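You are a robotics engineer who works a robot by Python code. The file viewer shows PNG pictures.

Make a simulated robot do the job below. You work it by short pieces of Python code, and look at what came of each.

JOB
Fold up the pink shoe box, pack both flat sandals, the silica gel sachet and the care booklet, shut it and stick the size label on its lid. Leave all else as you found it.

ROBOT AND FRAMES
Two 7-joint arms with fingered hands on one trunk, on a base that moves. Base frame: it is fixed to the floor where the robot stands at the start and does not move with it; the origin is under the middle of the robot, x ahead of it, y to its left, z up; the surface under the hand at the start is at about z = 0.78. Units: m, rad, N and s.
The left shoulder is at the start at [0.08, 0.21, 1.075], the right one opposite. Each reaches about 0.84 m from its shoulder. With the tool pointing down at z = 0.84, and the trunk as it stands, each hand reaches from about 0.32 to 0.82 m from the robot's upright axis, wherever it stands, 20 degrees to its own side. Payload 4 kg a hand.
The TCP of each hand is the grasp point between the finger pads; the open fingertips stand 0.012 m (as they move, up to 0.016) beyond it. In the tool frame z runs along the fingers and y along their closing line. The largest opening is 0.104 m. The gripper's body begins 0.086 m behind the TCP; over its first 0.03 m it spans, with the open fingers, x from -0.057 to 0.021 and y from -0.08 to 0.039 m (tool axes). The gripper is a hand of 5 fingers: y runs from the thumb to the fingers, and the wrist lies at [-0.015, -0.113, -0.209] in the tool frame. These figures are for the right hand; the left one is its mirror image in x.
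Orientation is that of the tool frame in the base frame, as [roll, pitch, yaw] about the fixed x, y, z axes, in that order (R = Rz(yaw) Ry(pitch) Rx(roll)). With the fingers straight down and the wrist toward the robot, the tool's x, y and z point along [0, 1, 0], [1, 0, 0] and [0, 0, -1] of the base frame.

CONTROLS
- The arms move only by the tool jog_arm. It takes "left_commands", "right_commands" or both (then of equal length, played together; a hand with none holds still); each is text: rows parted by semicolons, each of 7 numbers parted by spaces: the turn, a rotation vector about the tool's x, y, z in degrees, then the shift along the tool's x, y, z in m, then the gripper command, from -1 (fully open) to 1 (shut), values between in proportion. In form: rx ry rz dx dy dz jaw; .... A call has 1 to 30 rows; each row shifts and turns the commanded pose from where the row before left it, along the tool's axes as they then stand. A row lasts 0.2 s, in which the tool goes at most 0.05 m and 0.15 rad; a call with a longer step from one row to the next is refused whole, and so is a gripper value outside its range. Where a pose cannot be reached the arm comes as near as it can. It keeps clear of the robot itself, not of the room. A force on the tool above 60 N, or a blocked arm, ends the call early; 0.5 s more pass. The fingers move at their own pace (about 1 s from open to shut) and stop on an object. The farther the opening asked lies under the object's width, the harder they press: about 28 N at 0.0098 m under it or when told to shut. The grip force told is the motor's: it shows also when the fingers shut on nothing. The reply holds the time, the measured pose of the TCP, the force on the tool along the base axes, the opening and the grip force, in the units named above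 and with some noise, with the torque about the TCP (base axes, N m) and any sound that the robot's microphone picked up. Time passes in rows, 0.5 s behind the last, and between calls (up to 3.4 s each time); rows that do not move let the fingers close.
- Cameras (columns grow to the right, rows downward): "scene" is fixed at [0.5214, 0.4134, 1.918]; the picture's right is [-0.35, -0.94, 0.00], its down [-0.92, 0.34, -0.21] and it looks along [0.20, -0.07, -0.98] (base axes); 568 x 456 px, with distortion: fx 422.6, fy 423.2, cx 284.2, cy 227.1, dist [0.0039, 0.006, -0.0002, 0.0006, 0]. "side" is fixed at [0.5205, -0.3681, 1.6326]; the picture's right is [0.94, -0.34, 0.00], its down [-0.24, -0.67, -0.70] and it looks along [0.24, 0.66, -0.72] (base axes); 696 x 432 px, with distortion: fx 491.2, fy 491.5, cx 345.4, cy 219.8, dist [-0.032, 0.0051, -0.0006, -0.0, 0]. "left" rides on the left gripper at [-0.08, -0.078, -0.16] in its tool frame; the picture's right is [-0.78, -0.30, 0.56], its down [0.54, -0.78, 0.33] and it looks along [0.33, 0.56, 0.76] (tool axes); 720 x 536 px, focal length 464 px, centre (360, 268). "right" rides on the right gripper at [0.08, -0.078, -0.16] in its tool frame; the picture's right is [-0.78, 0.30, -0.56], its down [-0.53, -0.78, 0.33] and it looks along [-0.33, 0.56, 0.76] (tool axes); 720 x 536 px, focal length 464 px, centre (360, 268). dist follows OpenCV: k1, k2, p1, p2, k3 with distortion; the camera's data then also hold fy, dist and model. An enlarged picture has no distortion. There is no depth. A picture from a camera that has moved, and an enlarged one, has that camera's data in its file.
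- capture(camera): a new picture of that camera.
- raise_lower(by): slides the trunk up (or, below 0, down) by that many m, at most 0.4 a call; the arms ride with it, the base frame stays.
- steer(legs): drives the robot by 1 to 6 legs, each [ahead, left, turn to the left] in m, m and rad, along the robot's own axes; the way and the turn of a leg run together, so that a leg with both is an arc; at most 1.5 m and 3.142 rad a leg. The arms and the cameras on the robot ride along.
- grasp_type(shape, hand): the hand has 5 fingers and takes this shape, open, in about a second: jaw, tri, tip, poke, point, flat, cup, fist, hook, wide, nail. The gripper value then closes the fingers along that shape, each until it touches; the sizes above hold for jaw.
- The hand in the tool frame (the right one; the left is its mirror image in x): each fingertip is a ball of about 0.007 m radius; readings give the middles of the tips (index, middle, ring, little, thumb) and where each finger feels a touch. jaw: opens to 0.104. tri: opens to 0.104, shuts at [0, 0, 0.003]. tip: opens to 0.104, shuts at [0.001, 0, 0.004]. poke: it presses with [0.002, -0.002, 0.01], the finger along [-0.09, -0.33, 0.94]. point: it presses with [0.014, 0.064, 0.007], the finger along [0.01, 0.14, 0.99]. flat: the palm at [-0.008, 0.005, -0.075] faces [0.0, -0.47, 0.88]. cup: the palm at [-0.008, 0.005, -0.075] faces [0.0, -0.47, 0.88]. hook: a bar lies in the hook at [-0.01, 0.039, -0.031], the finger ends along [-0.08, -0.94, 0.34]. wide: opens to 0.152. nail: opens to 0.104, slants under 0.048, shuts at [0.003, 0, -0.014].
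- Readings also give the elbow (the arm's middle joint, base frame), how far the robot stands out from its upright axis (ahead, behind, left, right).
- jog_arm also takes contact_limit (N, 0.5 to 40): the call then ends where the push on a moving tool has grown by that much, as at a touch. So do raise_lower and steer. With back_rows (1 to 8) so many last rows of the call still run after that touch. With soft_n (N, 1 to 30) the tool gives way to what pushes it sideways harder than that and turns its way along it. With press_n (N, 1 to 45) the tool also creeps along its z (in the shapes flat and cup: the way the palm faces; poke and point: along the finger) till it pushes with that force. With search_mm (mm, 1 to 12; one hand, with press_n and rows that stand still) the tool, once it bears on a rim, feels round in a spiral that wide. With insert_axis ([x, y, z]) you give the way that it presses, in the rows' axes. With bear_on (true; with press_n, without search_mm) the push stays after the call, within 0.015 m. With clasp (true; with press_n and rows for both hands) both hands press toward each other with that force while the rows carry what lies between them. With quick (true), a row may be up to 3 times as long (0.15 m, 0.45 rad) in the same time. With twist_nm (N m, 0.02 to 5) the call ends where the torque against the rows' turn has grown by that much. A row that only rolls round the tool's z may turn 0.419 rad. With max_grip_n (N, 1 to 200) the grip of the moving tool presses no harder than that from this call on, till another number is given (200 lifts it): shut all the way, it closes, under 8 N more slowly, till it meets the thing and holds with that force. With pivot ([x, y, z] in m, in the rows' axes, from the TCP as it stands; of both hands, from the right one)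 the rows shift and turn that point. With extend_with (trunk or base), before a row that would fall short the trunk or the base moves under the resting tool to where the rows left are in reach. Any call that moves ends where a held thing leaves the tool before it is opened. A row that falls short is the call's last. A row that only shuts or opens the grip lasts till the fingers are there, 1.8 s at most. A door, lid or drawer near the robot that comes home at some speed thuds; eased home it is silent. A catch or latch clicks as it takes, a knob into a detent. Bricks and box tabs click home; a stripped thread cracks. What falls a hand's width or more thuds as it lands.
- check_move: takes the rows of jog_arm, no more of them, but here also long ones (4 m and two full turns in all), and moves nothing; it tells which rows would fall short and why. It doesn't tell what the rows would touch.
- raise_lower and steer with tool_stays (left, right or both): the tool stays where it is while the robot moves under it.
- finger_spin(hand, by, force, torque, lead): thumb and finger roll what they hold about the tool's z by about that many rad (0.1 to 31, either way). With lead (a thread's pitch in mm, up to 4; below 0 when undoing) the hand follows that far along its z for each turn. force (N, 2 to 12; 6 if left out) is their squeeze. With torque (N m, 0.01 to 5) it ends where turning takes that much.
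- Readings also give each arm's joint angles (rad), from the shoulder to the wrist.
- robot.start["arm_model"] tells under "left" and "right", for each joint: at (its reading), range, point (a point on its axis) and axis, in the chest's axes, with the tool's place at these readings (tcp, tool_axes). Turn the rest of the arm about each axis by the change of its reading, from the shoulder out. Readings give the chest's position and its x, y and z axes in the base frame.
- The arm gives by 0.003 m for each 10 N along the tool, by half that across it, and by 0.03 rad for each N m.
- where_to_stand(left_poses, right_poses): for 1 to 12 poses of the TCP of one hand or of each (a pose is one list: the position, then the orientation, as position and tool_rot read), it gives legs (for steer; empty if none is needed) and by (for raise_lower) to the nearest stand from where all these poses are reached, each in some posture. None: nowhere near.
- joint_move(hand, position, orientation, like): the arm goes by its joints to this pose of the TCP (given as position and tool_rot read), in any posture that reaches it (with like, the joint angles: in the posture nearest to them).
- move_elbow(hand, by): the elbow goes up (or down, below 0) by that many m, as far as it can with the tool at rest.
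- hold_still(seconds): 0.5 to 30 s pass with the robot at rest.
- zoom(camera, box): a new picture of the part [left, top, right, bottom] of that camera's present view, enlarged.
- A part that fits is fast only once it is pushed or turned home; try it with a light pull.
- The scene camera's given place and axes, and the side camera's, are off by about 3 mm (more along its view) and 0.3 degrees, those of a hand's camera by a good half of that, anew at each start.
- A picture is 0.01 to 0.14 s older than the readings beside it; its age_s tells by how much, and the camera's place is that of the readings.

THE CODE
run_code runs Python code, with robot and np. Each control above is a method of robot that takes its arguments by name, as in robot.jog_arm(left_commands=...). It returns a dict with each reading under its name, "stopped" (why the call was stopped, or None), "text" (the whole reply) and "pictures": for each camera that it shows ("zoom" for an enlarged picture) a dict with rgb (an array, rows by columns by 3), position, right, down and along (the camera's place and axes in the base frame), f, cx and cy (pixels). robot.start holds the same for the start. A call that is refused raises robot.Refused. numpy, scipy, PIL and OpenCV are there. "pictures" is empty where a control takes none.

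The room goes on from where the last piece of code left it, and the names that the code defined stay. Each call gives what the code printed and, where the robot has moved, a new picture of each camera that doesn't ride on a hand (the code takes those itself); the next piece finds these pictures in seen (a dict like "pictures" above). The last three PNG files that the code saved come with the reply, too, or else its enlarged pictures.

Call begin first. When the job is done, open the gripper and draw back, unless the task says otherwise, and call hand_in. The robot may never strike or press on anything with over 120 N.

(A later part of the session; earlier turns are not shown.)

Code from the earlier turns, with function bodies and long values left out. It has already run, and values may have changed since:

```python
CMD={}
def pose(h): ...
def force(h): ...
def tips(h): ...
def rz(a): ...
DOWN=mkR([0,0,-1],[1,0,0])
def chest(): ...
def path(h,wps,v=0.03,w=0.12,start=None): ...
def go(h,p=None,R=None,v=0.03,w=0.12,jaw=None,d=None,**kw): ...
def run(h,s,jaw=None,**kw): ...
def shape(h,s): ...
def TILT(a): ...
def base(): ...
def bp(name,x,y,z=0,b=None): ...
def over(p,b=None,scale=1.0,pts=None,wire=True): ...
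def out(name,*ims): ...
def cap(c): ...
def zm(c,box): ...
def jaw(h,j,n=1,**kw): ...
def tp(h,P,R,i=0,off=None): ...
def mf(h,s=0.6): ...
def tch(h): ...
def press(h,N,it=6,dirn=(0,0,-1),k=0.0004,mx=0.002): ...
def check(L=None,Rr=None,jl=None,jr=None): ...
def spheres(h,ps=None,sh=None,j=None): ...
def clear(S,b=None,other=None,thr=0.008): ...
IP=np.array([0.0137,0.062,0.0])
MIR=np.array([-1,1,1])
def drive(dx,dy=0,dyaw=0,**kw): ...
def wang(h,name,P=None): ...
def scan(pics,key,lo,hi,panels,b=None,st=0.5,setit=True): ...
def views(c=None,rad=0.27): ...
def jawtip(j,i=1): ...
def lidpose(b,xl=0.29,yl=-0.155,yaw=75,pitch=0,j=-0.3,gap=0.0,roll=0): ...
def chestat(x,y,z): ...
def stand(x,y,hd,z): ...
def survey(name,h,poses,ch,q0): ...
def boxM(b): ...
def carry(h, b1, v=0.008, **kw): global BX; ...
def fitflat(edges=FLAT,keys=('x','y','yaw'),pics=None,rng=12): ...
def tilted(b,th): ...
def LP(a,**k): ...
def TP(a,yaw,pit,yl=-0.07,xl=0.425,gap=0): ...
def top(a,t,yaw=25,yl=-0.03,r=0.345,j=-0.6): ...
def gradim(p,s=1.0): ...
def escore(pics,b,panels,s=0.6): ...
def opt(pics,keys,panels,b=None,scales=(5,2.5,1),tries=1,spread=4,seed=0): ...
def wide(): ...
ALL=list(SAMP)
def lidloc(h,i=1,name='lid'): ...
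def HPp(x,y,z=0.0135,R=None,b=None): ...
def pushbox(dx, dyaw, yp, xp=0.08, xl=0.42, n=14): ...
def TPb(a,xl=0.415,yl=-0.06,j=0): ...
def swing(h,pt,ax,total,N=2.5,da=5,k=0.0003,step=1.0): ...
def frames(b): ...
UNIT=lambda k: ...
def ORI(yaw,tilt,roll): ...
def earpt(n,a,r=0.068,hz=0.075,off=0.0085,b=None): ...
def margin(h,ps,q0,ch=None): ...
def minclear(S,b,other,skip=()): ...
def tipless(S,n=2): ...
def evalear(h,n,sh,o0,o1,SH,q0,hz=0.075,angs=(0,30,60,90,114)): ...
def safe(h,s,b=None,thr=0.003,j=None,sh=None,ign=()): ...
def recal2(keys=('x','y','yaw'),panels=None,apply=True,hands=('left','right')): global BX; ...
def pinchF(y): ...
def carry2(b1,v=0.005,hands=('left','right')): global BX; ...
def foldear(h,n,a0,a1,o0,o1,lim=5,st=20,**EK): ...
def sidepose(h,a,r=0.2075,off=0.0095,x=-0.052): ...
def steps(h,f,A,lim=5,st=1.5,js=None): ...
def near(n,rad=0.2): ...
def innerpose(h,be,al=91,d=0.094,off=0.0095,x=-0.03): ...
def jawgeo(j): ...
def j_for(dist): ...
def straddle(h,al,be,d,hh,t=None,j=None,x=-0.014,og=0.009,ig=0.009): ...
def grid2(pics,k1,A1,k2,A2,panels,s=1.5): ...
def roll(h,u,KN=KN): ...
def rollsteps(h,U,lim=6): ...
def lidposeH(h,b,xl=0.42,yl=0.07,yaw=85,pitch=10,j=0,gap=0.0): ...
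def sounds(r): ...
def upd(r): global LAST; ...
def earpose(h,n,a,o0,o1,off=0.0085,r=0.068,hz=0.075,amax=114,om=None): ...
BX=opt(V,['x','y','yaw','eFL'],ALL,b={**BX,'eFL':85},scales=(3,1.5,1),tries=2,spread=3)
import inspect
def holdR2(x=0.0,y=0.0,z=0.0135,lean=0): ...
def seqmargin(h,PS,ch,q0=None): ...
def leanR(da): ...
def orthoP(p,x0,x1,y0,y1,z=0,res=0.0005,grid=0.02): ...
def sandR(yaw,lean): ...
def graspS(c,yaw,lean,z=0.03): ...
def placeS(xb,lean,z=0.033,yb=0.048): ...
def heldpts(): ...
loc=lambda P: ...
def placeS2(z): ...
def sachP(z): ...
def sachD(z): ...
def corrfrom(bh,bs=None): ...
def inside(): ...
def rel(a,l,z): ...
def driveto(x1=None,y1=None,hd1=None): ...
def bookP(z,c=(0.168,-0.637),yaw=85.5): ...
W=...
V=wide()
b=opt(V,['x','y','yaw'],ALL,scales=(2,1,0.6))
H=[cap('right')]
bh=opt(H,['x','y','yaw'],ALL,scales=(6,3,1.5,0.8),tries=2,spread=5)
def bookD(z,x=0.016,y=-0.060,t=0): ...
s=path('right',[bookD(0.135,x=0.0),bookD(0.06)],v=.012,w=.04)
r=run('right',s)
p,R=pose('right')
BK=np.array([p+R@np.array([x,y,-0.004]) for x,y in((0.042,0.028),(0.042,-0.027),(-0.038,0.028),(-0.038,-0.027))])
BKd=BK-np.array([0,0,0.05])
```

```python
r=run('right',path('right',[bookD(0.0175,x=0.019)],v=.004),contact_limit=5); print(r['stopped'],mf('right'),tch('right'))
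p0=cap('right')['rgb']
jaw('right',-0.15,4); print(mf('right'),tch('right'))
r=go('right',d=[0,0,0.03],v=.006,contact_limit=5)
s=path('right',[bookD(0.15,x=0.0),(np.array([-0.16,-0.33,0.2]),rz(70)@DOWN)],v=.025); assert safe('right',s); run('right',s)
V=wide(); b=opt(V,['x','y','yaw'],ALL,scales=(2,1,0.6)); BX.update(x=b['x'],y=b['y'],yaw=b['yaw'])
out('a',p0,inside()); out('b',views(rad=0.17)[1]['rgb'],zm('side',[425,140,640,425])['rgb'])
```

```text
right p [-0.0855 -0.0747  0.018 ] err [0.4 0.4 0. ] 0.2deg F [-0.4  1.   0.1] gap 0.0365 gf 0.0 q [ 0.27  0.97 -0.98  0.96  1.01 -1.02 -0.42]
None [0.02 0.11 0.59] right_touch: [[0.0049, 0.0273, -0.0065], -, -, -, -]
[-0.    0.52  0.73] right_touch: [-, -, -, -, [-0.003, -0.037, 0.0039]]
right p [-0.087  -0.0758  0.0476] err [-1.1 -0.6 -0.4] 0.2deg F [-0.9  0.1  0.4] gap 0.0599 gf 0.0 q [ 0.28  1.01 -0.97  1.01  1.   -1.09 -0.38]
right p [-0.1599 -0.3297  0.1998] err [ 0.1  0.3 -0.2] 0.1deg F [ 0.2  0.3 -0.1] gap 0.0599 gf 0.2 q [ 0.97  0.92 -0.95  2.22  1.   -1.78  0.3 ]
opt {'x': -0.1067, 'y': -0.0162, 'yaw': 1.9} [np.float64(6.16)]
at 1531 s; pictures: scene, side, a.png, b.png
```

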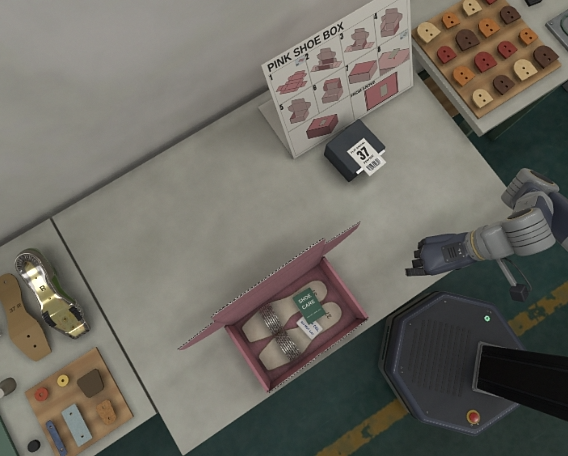

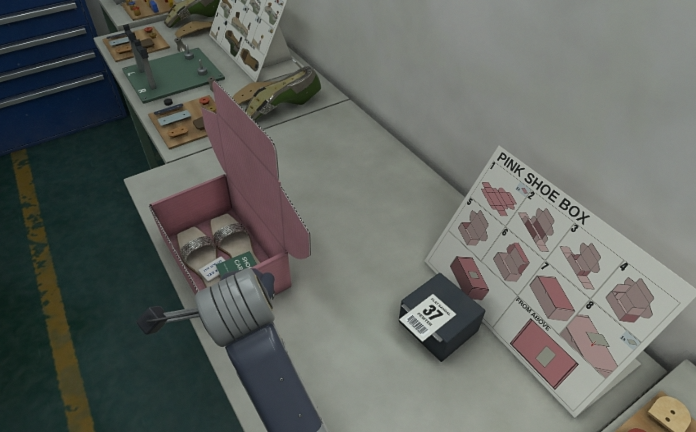

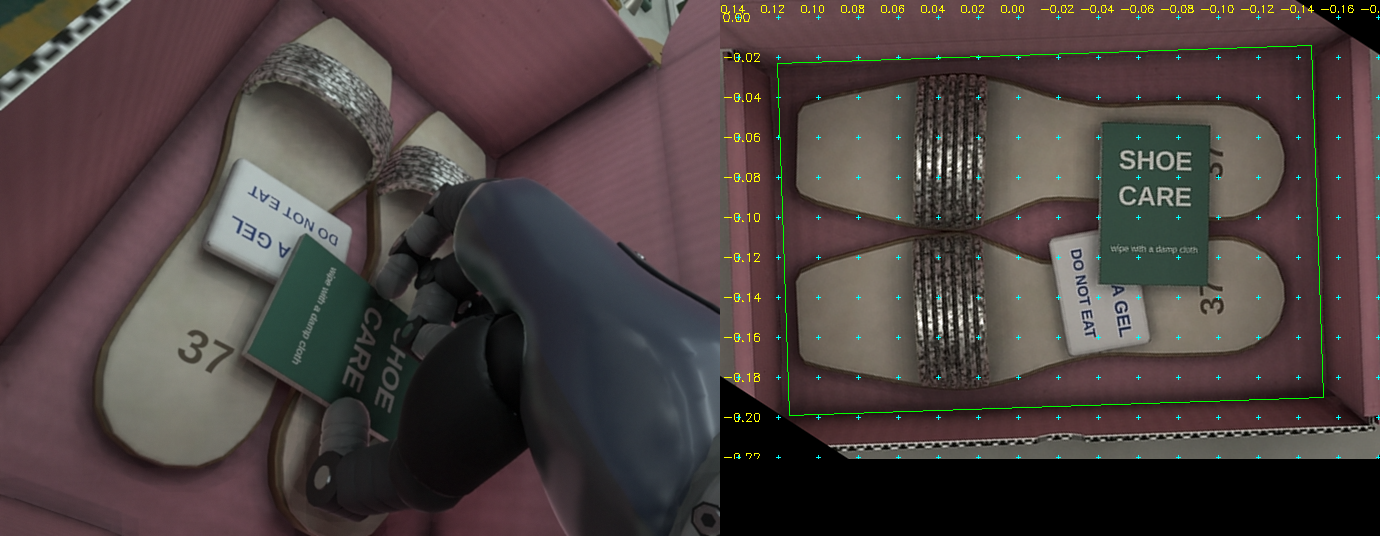

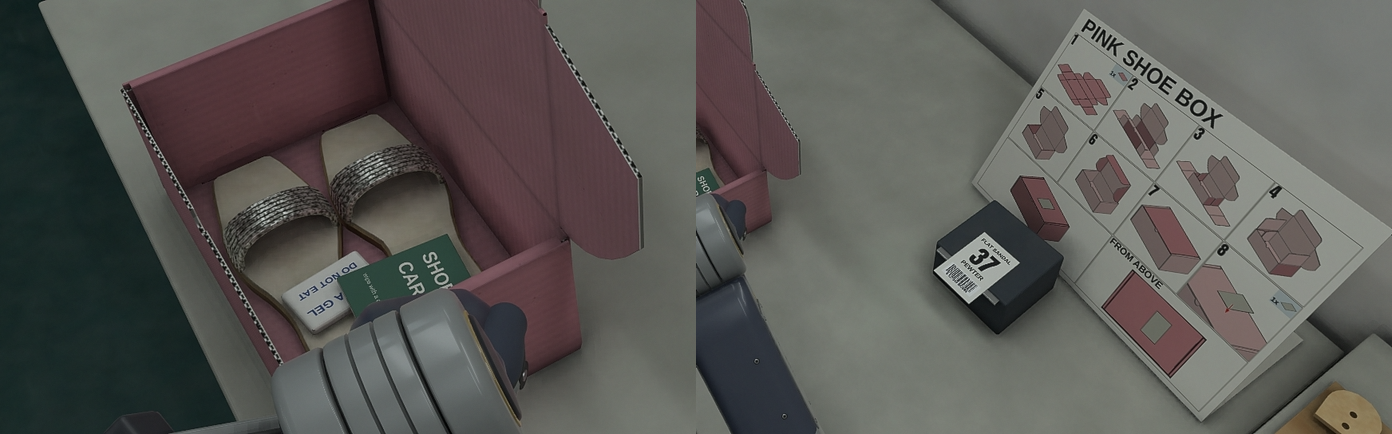

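```python
def flappose(h,a,o,d=0.08,xl=0.275,off=0.0085):
    n='fL' if h=='left' else 'fR'; sg=1 if h=='left' else -1
    P=bp(n,xl,sg*(0.135+d),-off,{**BX,n:a})
    oo=[-o[0],o[1],-o[2]] if h=='left' else list(o)
    return tp(h,P,rz(BX['yaw'])@ORI(*oo),off=IP*(MIR if h=='left' else 1))
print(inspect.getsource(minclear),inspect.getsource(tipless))
SH=spheres('right',pinchF(0.10),'jaw',1)
print(clear(SH,{**BX,'fL':115},thr=0.02))
ch=stand(-0.66,0.10,0,0.40); q0=[0.8,0.7,-0.7,1.1,1.75,-1.5,-0.6]
res=[]
for yaw in (85,95,105,115):
  for tilt in (15,30,45,60):
    for ro in (0,30,60,90):
        o=(yaw,tilt,ro); cl=[];ms=[];q=q0
        for a in (0,30,60,90,115):
            ps=flappose('left',a,o); c=clear(tipless(spheres('left',ps,'point',-1)),{**BX,'fL':a},SH,thr=0.03)
            cl.append(min([v-(15 if 'other' in k else 0) for k,v in c.items()]+[30])); m,q=margin('left',ps,q,ch); ms.append(m)
        res.append((o,cl,np.round(ms,2).tolist()))
res.sort(key=lambda r:-min(min(r[1]),min(r[2])*20))
for r in res[:10]: print(r)
```

```text
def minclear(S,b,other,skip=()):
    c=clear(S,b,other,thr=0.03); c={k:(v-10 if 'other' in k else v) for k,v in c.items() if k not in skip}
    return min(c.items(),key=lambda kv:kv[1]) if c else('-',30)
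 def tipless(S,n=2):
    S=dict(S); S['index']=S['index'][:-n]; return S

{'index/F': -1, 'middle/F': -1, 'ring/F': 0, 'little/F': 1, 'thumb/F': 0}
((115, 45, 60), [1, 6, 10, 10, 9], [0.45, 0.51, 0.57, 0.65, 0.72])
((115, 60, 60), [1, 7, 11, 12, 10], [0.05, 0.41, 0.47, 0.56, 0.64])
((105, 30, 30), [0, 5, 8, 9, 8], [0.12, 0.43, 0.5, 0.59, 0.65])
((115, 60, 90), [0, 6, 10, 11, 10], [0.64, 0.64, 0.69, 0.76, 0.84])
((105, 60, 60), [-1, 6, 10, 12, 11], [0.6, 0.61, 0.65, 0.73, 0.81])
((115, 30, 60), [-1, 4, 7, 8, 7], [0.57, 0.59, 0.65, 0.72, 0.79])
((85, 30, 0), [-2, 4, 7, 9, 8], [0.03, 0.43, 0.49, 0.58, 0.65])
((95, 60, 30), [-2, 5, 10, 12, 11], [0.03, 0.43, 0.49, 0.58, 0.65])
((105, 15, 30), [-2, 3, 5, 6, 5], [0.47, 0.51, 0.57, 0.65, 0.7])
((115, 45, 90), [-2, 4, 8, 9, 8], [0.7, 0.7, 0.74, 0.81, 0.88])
at 1531 s; pictures: none, as the robot has not moved
```

```python
hd=np.degrees(base()[2])
s=path('right',[(rel(0.30,-0.33,0.24),rz(hd)@DOWN)],v=.03); run('right',s)
shape('right','jaw'); shape('left','point')
driveto(-0.68,None); driveto(hd1=0); driveto(-0.67,0.10)
print(chest()[0])
s=path('right',[(np.array([-0.30,-0.08,0.2]),rz(30)@DOWN)],v=.03); run('right',s)
s=path('left',[(np.array([-0.22,0.30,0.2]),rz(-60)@TILT(15))],v=.03); run('left',s)
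V=wide(); b=opt(V,['x','y','yaw'],ALL,scales=(2,1,0.6)); BX.update(x=b['x'],y=b['y'],yaw=b['yaw'])
H=[cap('left'),cap('right')]; bh=opt(H,['x','y','yaw'],ALL,scales=(10,6,3,1.5,0.8),tries=4,spread=8)
out('a',*[over(p,bh) for p in H])
```

```text
right p [-0.135  -0.5149  0.2381] err [-1.5 -0.9 -1.9] 0.2deg F [-0.4 -0.7 -0.2] gap 0.0599 gf 0.0 q [ 1.73  1.07 -0.78  2.39  1.44 -1.86  0.35]
base [-0.674  -0.4829  0.7685] None
base [-0.6798 -0.482  -0.0365] None
base [-0.6718  0.0865 -0.0385] None
[-0.6702  0.0849  0.3744]
right p [-0.3025 -0.0798  0.1989] err [-2.5  0.2 -1.1] 0.3deg F [ 0.9  0.6 -0.8] gap 0.0977 gf 0.1 q [ 1.09  1.16 -1.17  2.3   1.18 -1.56  0.45]
left p [-0.2191  0.3011  0.1985] err [ 0.9  1.1 -1.5] 0.6deg F [ 0.8 -0.1 -0.3] gap 0.0962 gf 0.2 q [ 1.23  0.9  -0.93  1.84  1.56 -1.54 -0.64]
opt {'x': -0.107, 'y': -0.0163, 'yaw': 1.8} [np.float64(7.26)]
opt {'x': -0.098, 'y': -0.0421, 'yaw': 1.3} [np.float64(3.3), np.float64(3.3), np.float64(3.3), np.float64(1.18)]
at 1550 s; pictures: scene, side, a.png
```

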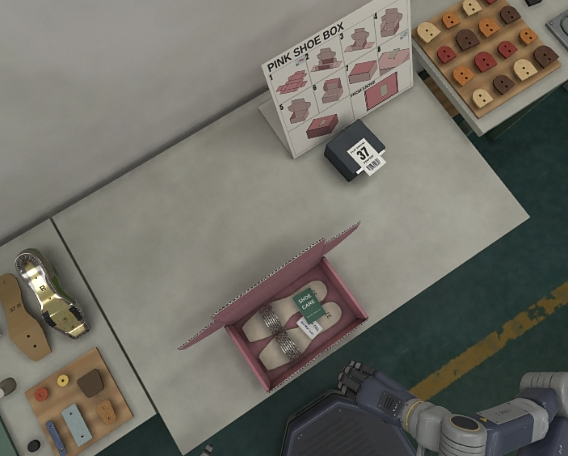

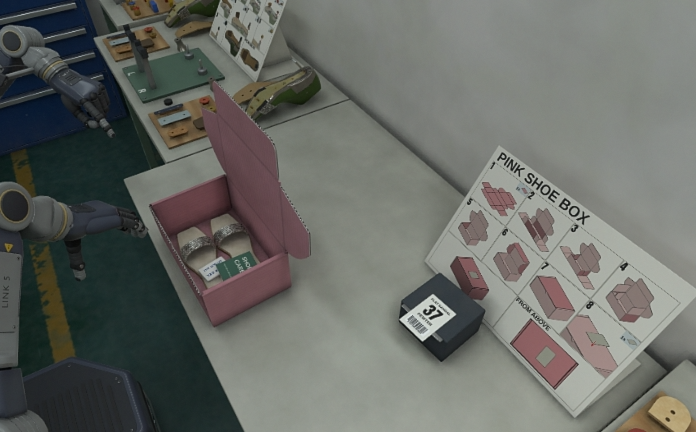

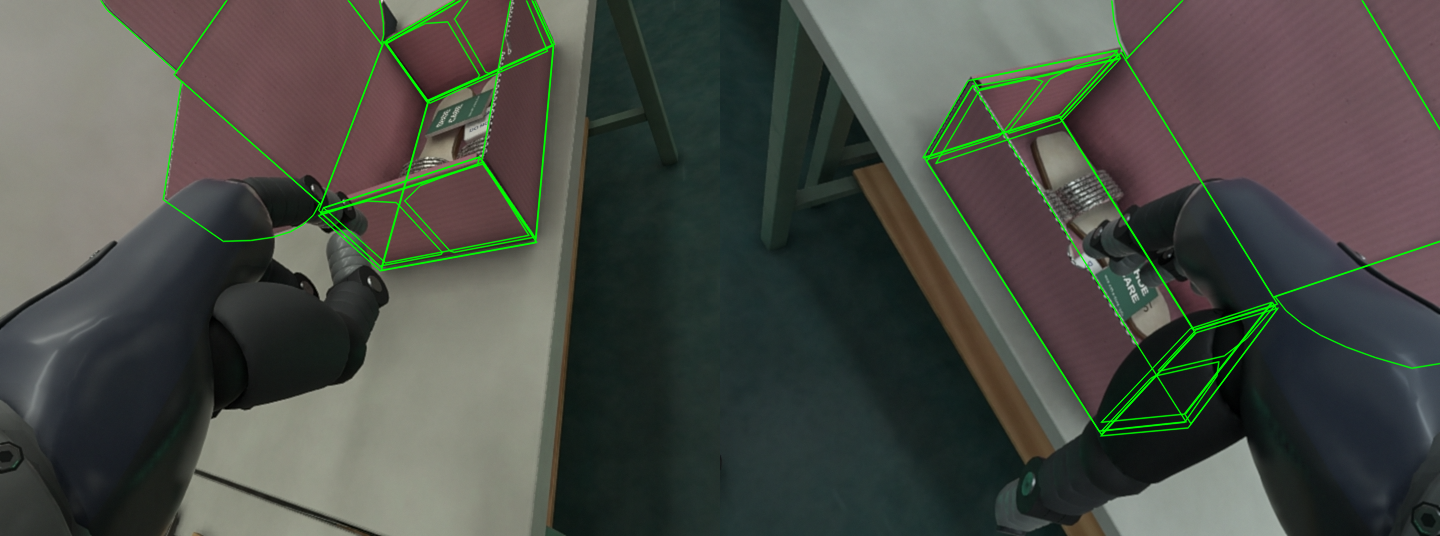

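```python
corrfrom(bh)
jaw('right',0,2)
P=pinchF(0.10); P=(P[0]+np.array([0,0,-0.006]),P[1])
s=path('right',[(P[0]+np.array([-0.01,-0.02,0.07]),P[1]),(P[0]+np.array([0,0,0.05]),P[1]),P],v=.02); assert safe('right',s); run('right',s)
jaw('right',0.8,2); jaw('right',1,4,max_grip_n=22); print(mf('right'),tch('right'))
press('right',4,k=0.0003,mx=0.001)
V=wide(); b=opt(V,['x','y','yaw','lid','fL'],ALL,scales=(2,1,0.6)); BX.update(x=b['x'],y=b['y'],yaw=b['yaw'],lid=b['lid'])
OF=(115,45,60)
F0=flappose('left',0,OF,off=0.016)
s=path('left',[(F0[0]+np.array([-0.06,0.09,0.03]),F0[1]),(F0[0]+np.array([0.004,0.05,0.0]),F0[1]),F0],v=.02); assert safe('left',s); print(check(L=s))
run('left',s)
out('a',*[over(p,BX,pts=tips('left')[:1]) for p in near('L')]); out('b',over(cap('left'),BX),over(cap('right'),BX))
```

```text
corr [ 0.0092 -0.0269  0.    ] -0.5471343325873455
right p [-0.2008  0.0819  0.0846] err [-0.7  1.1 -0.9] 0.1deg F [-0.3 -1.  -0.2] gap 0.0526 gf 0.0 q [ 0.36  1.12 -1.48  1.75  0.58 -1.54  1.24]
[0.25 0.33 0.05] right_touch: [[0.0058, 0.001, 0.0027], [-0.0107, -0.0005, 0.0035], [-0.0285, 0.0002, 0.0012], [-0.0425, -0.0011, -0.0119], [-0.0008, -0.0033, 0.0026]]
right press 3.7 [-0.1962  0.0897  0.0805] right_touch: [[0.0064, 0.0003, 0.0037], [-0.0097, 0.0003, 0.0044], [-0.0271, -0.0002, 0.0001], [-0.0429, -0.0017, -0.0126], [0.001, -0.0031, 0.0027]]
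opt {'x': -0.1067, 'y': -0.0165, 'yaw': 1.7, 'lid': -1.7, 'fL': 0.2} [np.float64(6.86)]
left hand would fall short: row 12 (row 12: joint 4 at its end (1 is at the shoulder); short by 0.007 m and 0.0 rad; another posture of the arm reaches the last pose; with extend_with the robot looks for a place from which the rows are in reach)
False
left hand would fall short: row 12 (row 12: joint 4 at its end (1 is at the shoulder); short by 0.007 m and 0.0 rad; another posture of the arm reaches the last pose; with extend_with the robot looks for a place from which the rows are in reach)
Traceback (most recent call last):
  File "code167", line 12, in <module>
    run('left',s)
    ~~~^^^^^^^^^^
  File "code7", line 64, in run
    def run(h,s,jaw=None,**kw): return play(L=s,jl=jaw,**kw) if h=='left' else play(Rr=s,jr=jaw,**kw)
                                       ~~~~^^^^^^^^^^^^^^^^^
  File "code17", line 13, in play
    if not force_ and not check(L,Rr): raise Short()
                                       ^^^^^^^^^^^^^
Short
at 1563 s; pictures: scene, side, 2537_zoom.png, 2538_zoom.png
```

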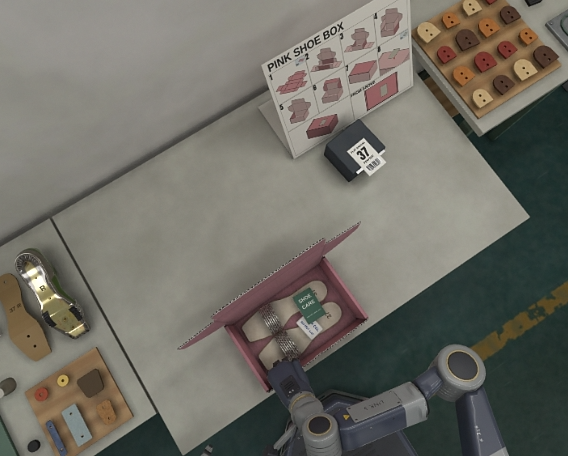

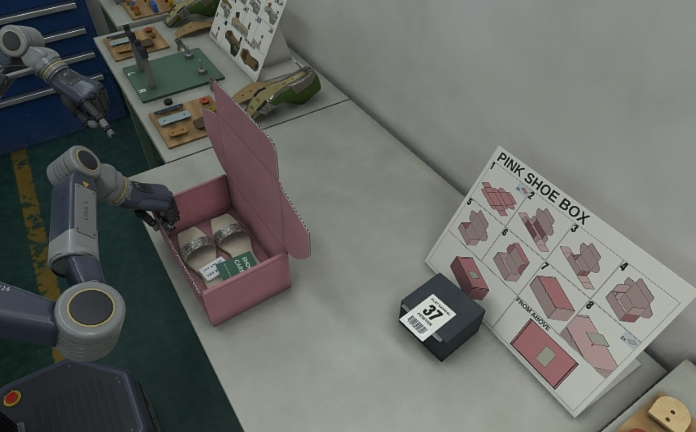

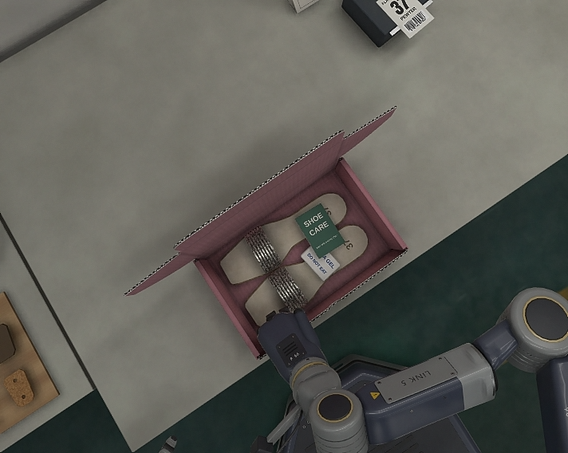

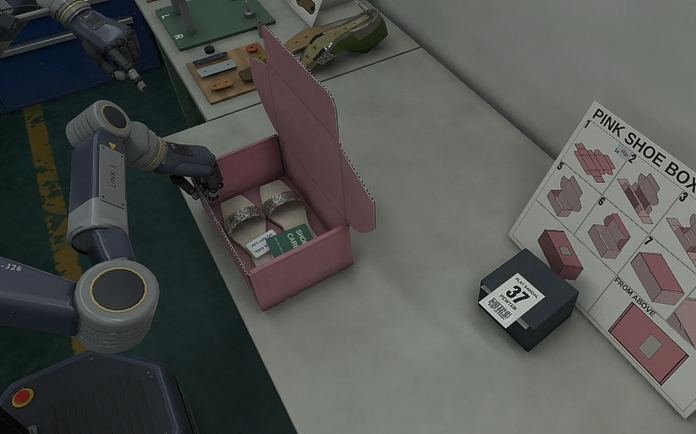

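```python
OF=(113,58,88)
F0=flappose('left',0,OF,off=0.015)
s=path('left',[(F0[0]+np.array([-0.06,0.08,0.02]),F0[1]),(F0[0]+np.array([0.0,0.04,0.0]),F0[1]),F0],v=.02); print(safe('left',s), F0[0], F0[0]+F0[1]@np.array([0.015,-0.113,-0.209]))
assert safe('left',s)
run('left',s)
out('a',*[over(p,BX,pts=tips('left')[:1]) for p in near('L')]); out('b',over(cap('left'),BX),over(cap('right'),BX))
```

```text
CLOSE {'thumb/fL': 3}
True [-0.0602  0.2317  0.1726] [-0.0969  0.447   0.2673]
CLOSE {'thumb/fL': 3}
left p [-0.0602  0.232   0.1697] err [-0.1  0.3 -2.9] 0.2deg F [-0.4  1.2 -0.1] gap 0.0962 gf 0.1 q [ 0.63  1.05 -0.85  0.89  1.8  -1.29 -0.1 ]
at 1567 s; pictures: scene, side, a.png, b.png
```

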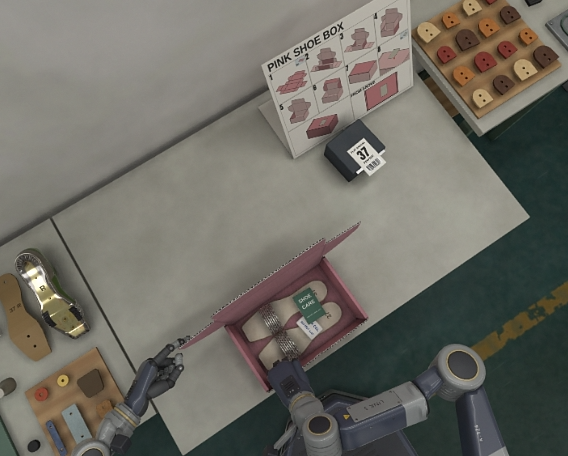

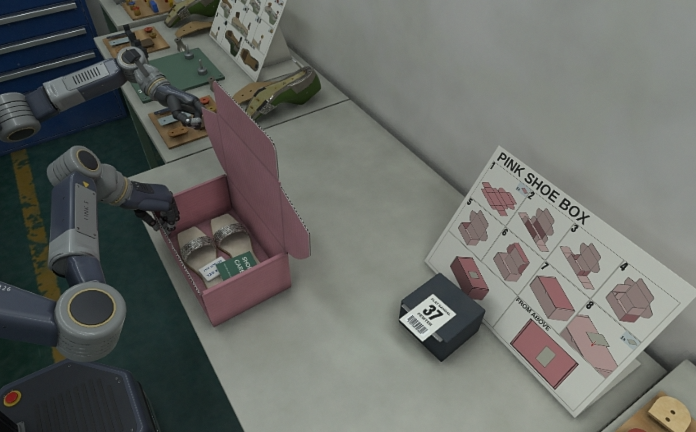

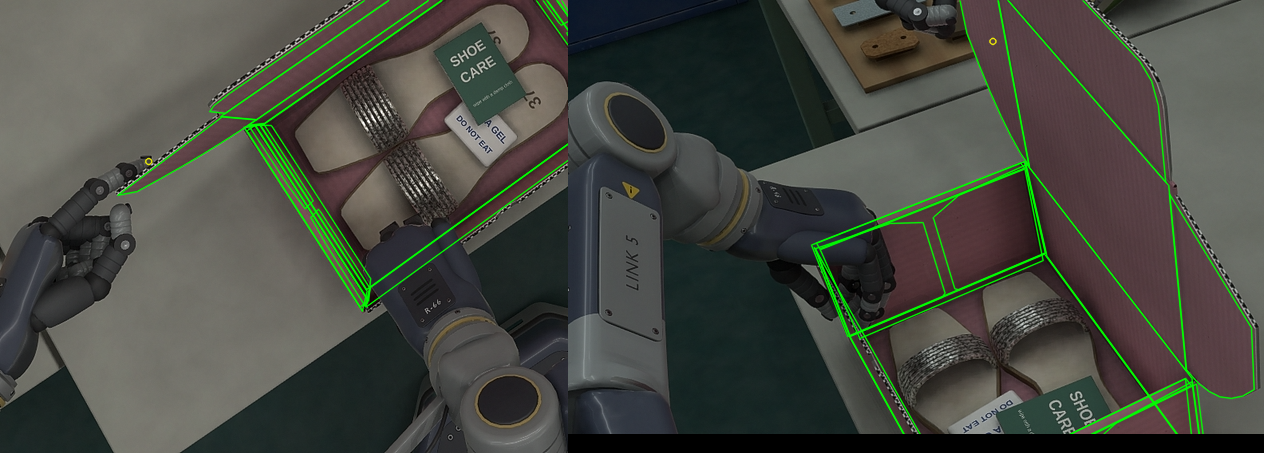

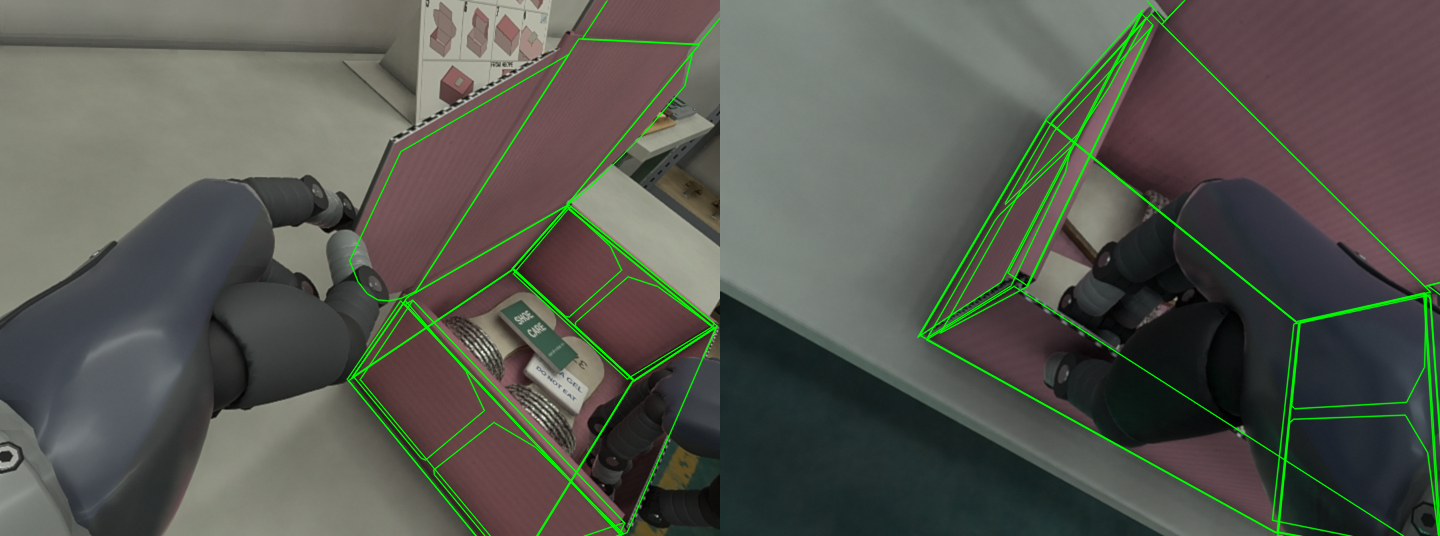

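```python
print([clear(tipless(spheres('left',flappose('left',a,OF))),{**BX,'fL':a},spheres('right'),thr=0.005) for a in (0,10,20,30,60,90,118)])
r=run('left',path('left',[flappose('left',0,OF)],v=.003),quiet=True,contact_limit=6)
ok=steps('left',lambda a:flappose('left',a,OF),[0,10,20,32,45],lim=6,st=2.5); print(ok,mf('right'))
V=wide(); b=opt(V,['x','y','yaw','lid','fL'],ALL,b={**BX,'fL':42,'lid':2},scales=(3,2,1,0.6))
out('a',*[over(p,b) for p in V])
```

```text
[{'index/fL': -1}, {'index/fL': 2}, {'index/fL': 4}, {}, {}, {}, {}]
10 [ 0.59 -0.03 -0.77] left_touch: [[-0.0152, 0.0568, 0.0014], -, -, -, -]
20 [ 1.42  0.59 -0.75] left_touch: [[-0.0154, 0.0575, 0.0032], -, -, -, -]
32 [ 1.44  1.56 -0.49] left_touch: [[-0.0168, 0.0588, 0.0042], -, -, -, -]
45 [ 1.19  1.03 -0.88] left_touch: [[-0.0158, 0.0599, 0.0034], -, -, -, -]
True [-0.3  -0.84  3.52]
opt {'x': -0.1071, 'y': -0.0166, 'yaw': 1.5, 'lid': 4.4, 'fL': 39.8} [np.float64(6.77)]
at 1577 s; pictures: scene, side, a.png
```

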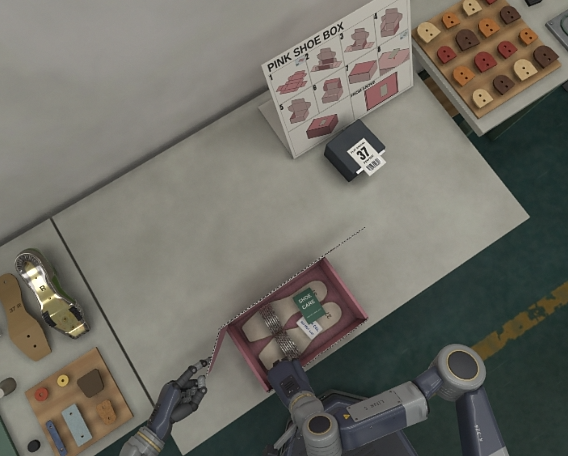

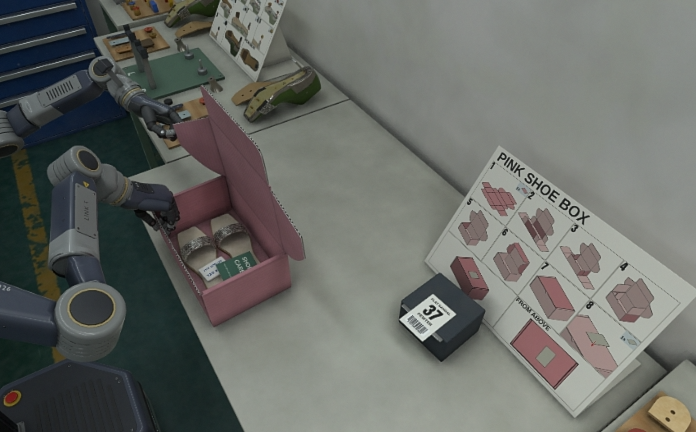

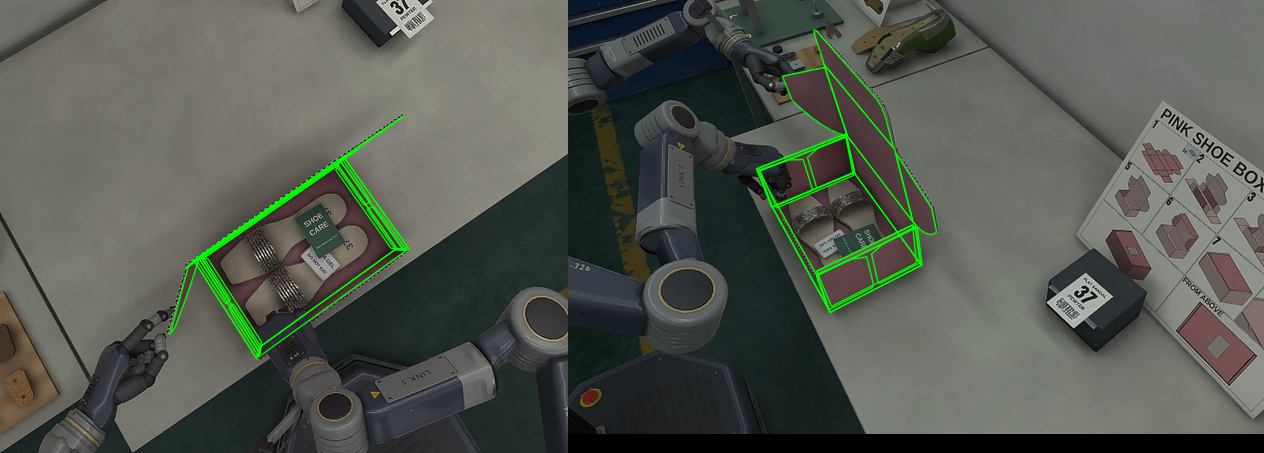

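```python
ok=steps('left',lambda a:flappose('left',a,OF),[45,60,78,96,112],lim=6,st=2.5); print(ok,mf('right'))
V=near('L'); b=opt(V,['lid','fL'],['fL','tuck'],b={**BX,'fL':112,'lid':0},scales=(3,2,1,0.6))
out('a',*[over(p,b) for p in V])
if ok:
    steps('left',lambda a:flappose('left',a,OF),[112,68],lim=6,st=3)
    V=near('L'); b=opt(V,['lid','fL'],['fL','tuck'],b={**BX,'fL':85,'lid':0},scales=(3,2,1,0.6))
    out('b',*[over(p,b) for p in V])
```

```text
60 [ 1.3   1.27 -0.75] left_touch: [[-0.0167, 0.0635, 0.005], -, -, -, -]
78 [0.78 1.12 0.2 ] left_touch: [[-0.0189, 0.068, 0.006], -, -, -, -]
96 [ 0.3   1.42 -0.33] left_touch: [[-0.0188, 0.0682, 0.0046], -, -, -, -]
112 [0.   1.35 0.11] left_touch: [[-0.0184, 0.0672, 0.0062], -, -, -, -]
True [-0.89  0.01  3.53]
opt {'lid': 1.7, 'fL': 115.2} [np.float64(5.27)]
68 [-0.06  0.23  0.07] None
opt {'lid': 0.5, 'fL': 80.6} [np.float64(5.26)]
at 1592 s; pictures: scene, side, a.png, b.png
```

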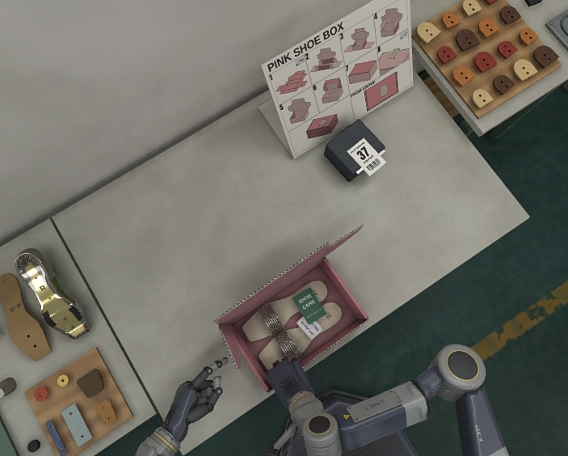

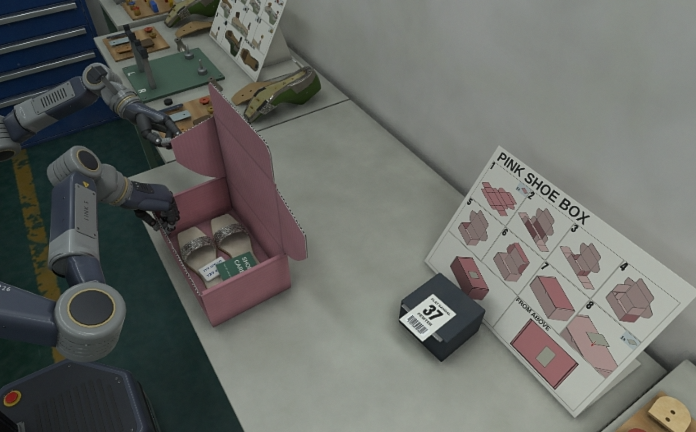

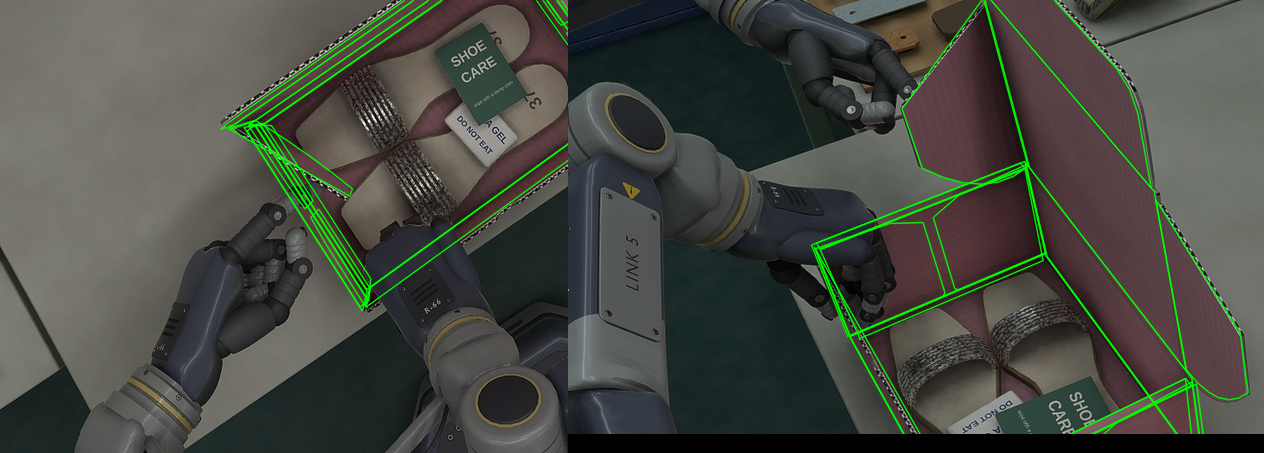

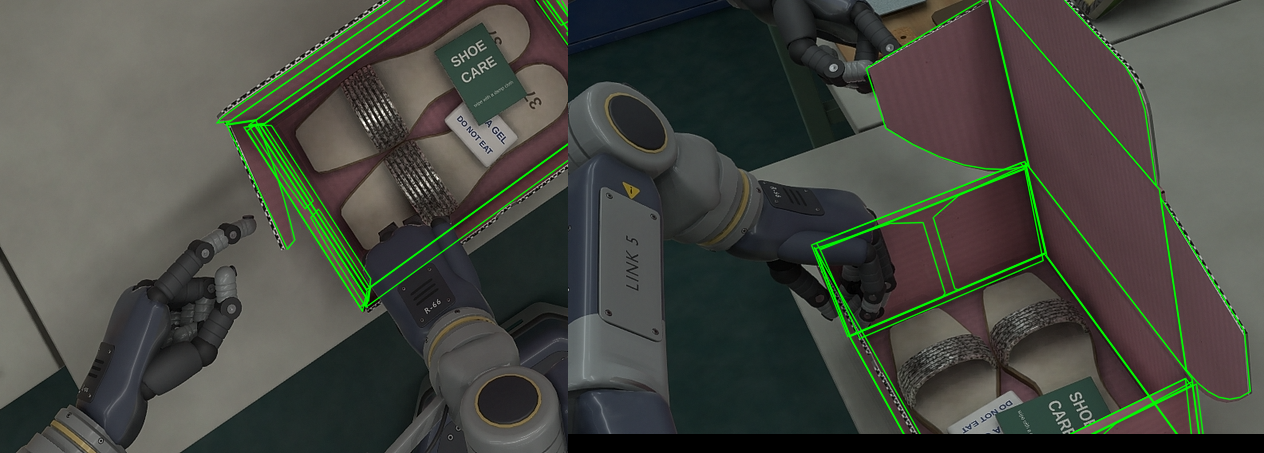

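```python
BX.update(lid=0.5,fL=81)
def overfold(h,a,hold=3):
    n='fL' if h=='left' else 'fR'
    run(h,[flappose(h,x,OF) for x in np.linspace(68,a,14)[1:]],quiet=True)
    upd(robot.hold_still(seconds=hold)); print(force(h))
    run(h,[flappose(h,x,OF) for x in np.linspace(a,68,14)[1:]],quiet=True)
    upd(robot.hold_still(seconds=2))
    V=near(n[1]); b=opt(V,['lid',n],[n,'tuck'],b={**BX,n:87},scales=(3,2,1,0.6)); out('b',*[over(p,b) for p in V]); BX.update(lid=b['lid']); BX[n]=b[n]
overfold('left',116)
```

```text
[-1.1892 -0.3947  1.    ]
opt {'lid': -0.8, 'fL': 88.9} [np.float64(5.05)]
at 1603 s; pictures: scene, side, b.png
```

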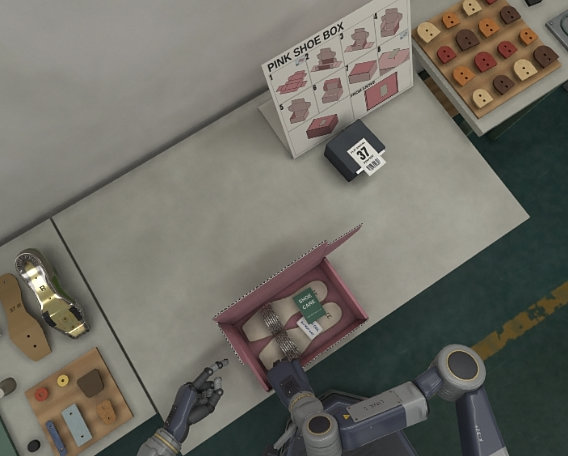

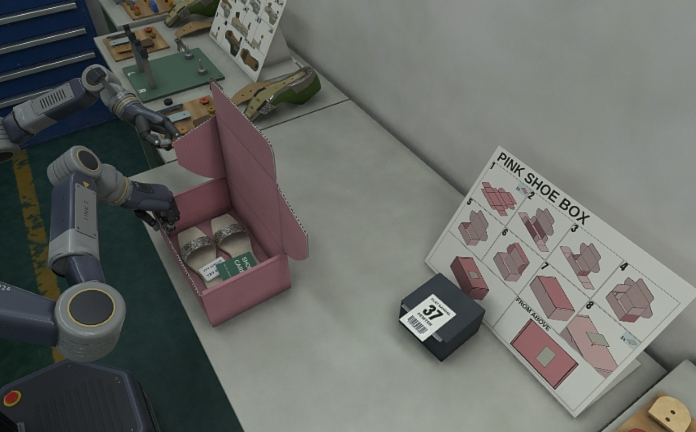

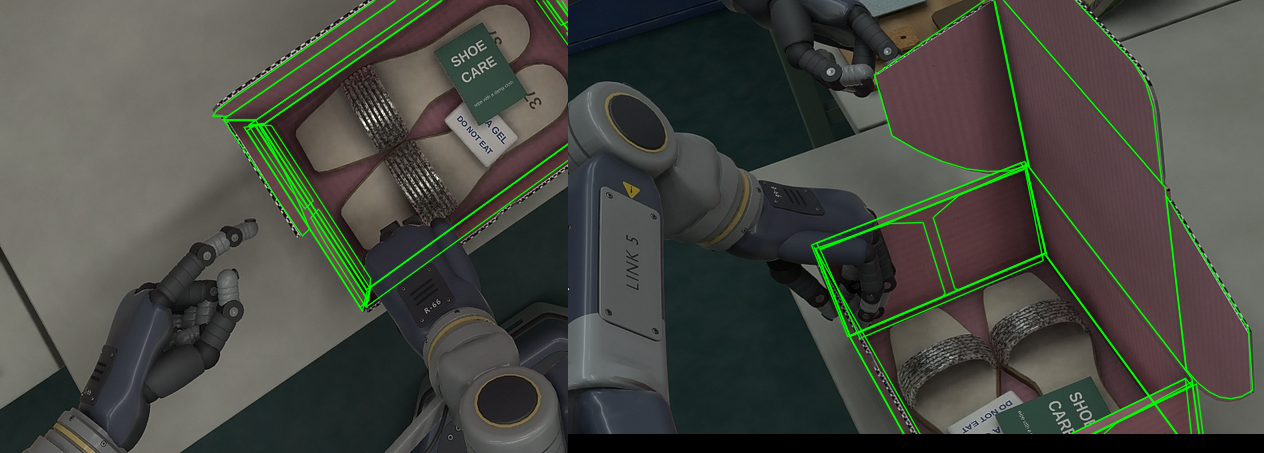

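```python
go('right',d=[0,0,0.002],v=.002,quiet=True); jaw('right',0,3); go('right',d=[0,0,0.07],v=.02)
go('left',d=[-0.02,0.05,0.0],v=.015)
sl=path('left',[(np.array([-0.22,0.33,0.2]),rz(-60)@TILT(15)),(np.array([-0.30,0.30,0.2]),rz(-30)@DOWN)],v=.03); assert safe('left',sl)
sr=path('right',[(np.array([-0.26,-0.05,0.2]),rz(20)@DOWN),(np.array([-0.27,-0.12,0.2]),rz(50)@TILT(15))],v=.03); assert safe('right',sr)
run('right',sr); run('left',sl)
shape('left','jaw'); jaw('left',0,2); shape('right','point')
driveto(-0.665,-0.135)
V=wide(); b=opt(V,['x','y','yaw','lid','fL'],ALL,scales=(2,1,0.6)); BX.update({k:b[k] for k in('x','y','yaw','lid','fL')})
H=[cap('left'),cap('right')]; bh=opt(H,['x','y','yaw'],ALL,scales=(10,6,3,1.5,0.8),tries=4,spread=8)
out('a',*[over(p,bh) for p in H])
```

```text
right p [-0.1995  0.083   0.1564] err [ 0.6  2.2 -0.1] 0.3deg F [-0.3 -0.5 -0.2] gap 0.0515 gf 0.1 q [ 0.31  1.25 -1.31  1.78  0.72 -1.69  1.2 ]
left p [-0.1671  0.2366  0.1723] err [ 1.  -0.8 -0.1] 0.1deg F [0.8 0.3 0. ] gap 0.0958 gf 0.0 q [ 0.96  0.8  -0.96  1.44  1.69 -1.32  0.1 ]
right p [-0.2702 -0.1203  0.1995] err [-0.2 -0.3 -0.5] 0.2deg F [ 0.5  0.4 -0.1] gap 0.0515 gf 0.1 q [ 1.41  0.97 -1.14  2.02  1.57 -1.36 -0.47]
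left p [-0.3     0.3004  0.1991] err [ 0.   0.4 -0.9] 0.4deg F [ 0.9  0.5 -0.1] gap 0.0958 gf 0.0 q [ 1.24  1.02 -1.07  2.29  1.19 -1.66  0.26]
base [-0.6658 -0.1366 -0.0429] None
opt {'x': -0.1102, 'y': -0.0197, 'yaw': -0.5, 'lid': 0.0, 'fL': 89.1} [np.float64(7.19)]
opt {'x': -0.1104, 'y': -0.0212, 'yaw': -0.9} [np.float64(3.47), np.float64(3.47), np.float64(3.47), np.float64(2.19)]
at 1622 s; pictures: scene, side, a.png
```

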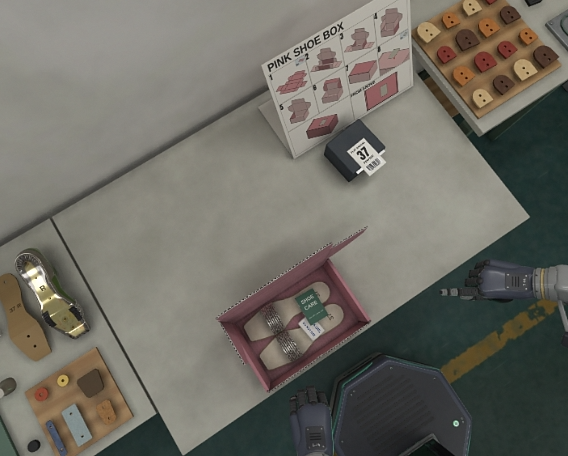

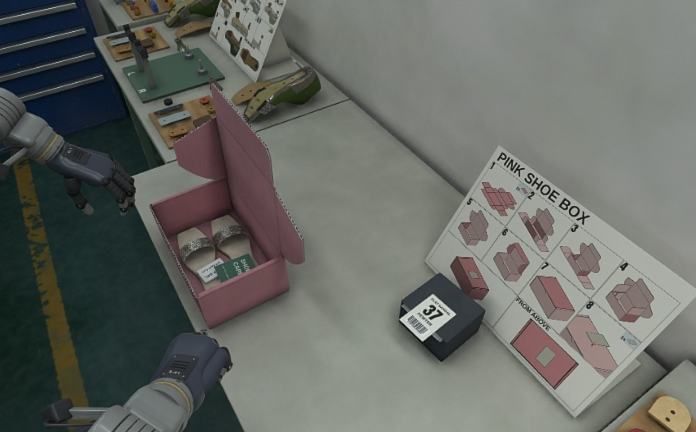

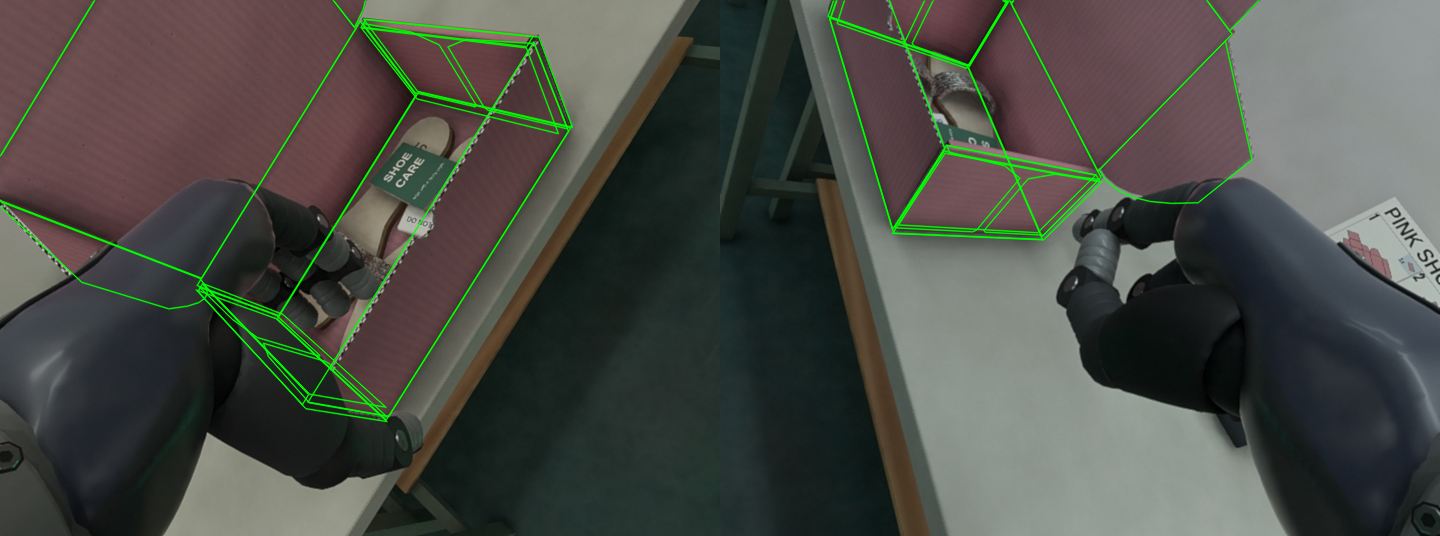

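```python
corrfrom(bh)
P=pinchF(-0.10); P=(P[0]+np.array([0,0,-0.006]),P[1])
s=path('left',[(P[0]+np.array([-0.01,0.02,0.07]),P[1]),(P[0]+np.array([0,0,0.05]),P[1]),P],v=.02)
F0=flappose('right',0,OF,off=0.015)
sr=path('right',[(F0[0]+np.array([-0.06,-0.08,0.02]),F0[1])],v=.02); assert safe('right',sr); run('right',sr)
assert safe('left',s); run('left',s)
jaw('left',0.8,2); jaw('left',1,4,max_grip_n=22); print(mf('left'),tch('left'))
press('left',4.5,k=0.0003,mx=0.001)
V=wide(); b=opt(V,['x','y','yaw','lid'],ALL,scales=(2,1,0.6)); BX.update(x=b['x'],y=b['y'],yaw=b['yaw'],lid=b['lid'])
F0=flappose('right',0,OF,off=0.015)
s=path('right',[(F0[0]+np.array([0.0,-0.04,0.0]),F0[1]),F0],v=.015); assert safe('right',s); run('right',s)
out('a',*[over(p,BX,pts=tips('right')[:1]) for p in near('R')])
r=run('right',path('right',[flappose('right',0,OF)],v=.003),quiet=True,contact_limit=6)
ok=steps('right',lambda a:flappose('right',a,OF),[0,10,20,32,45],lim=6,st=2.5); print(ok,mf('left'))
V=wide(); b=opt(V,['x','y','yaw','lid','fR'],ALL,b={**BX,'fR':42,'lid':4},scales=(3,2,1,0.6))
out('b',*[over(p,b) for p in V])
```

```text
corr [-0.0001 -0.0023  0.    ] -0.38065142218101533
right p [-0.1233 -0.3474  0.1957] err [-2.7 -0.5  2.6] 0.3deg F [ 0.6 -0.   0.5] gap 0.0002 gf 0.1 q [ 0.89  1.07 -1.02  1.1   1.96 -1.39 -0.09]
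left p [-0.1987 -0.1169  0.0849] err [ 2.4  1.9 -0.6] 0.2deg F [0.7 1.  0.6] gap 0.0516 gf 0.0 q [ 0.42  0.99 -1.42  1.84  0.46 -1.66  1.22]
[ 0.66 -0.7  -0.03] left_touch: [[-0.0045, 0.0005, 0.0035], [0.0099, -0.0008, 0.0022], [0.0284, -0.0008, 0.0006], [0.0428, -0.0029, -0.012], [-0.0001, -0.0041, 0.0033]]
left press 3.7 [-0.1966 -0.1218  0.0807] left_touch: [[-0.0051, 0.0003, 0.0039], [0.0116, -0.0012, 0.0034], [0.0267, -0.0006, 0.0015], [0.0431, -0.0029, -0.0117], [-0.0007, -0.0037, 0.0031]]
opt {'x': -0.1086, 'y': -0.0191, 'yaw': 0.2, 'lid': -0.0} [np.float64(6.77)]
CLOSE {'thumb/fR': 3}
right p [-0.0578 -0.2645  0.1743] err [-1.7  1.2  1.3] 0.3deg F [-0.2  0.1 -0.3] gap 0.0002 gf 0.0 q [ 0.59  1.12 -1.01  0.86  1.96 -1.25 -0.14]
10 [ 1.06  0.26 -0.19] right_touch: [[0.0151, 0.0576, 0.0036], -, -, -, -]
20 [ 1.62 -0.22 -0.42] right_touch: [[0.0152, 0.0582, 0.0029], -, -, -, -]
32 [ 1.92 -1.37 -0.31] right_touch: [[0.0163, 0.058, 0.0039], -, -, -, -]
45 [ 1.22 -0.87 -1.01] right_touch: [[0.0162, 0.0601, 0.0033], -, -, -, -]
True [-0.77  0.11  2.88]
opt {'x': -0.1095, 'y': -0.0193, 'yaw': 0.3, 'lid': 7.2, 'fR': 38.0} [np.float64(5.99)]
at 1648 s; pictures: scene, side, a.png, b.png
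```

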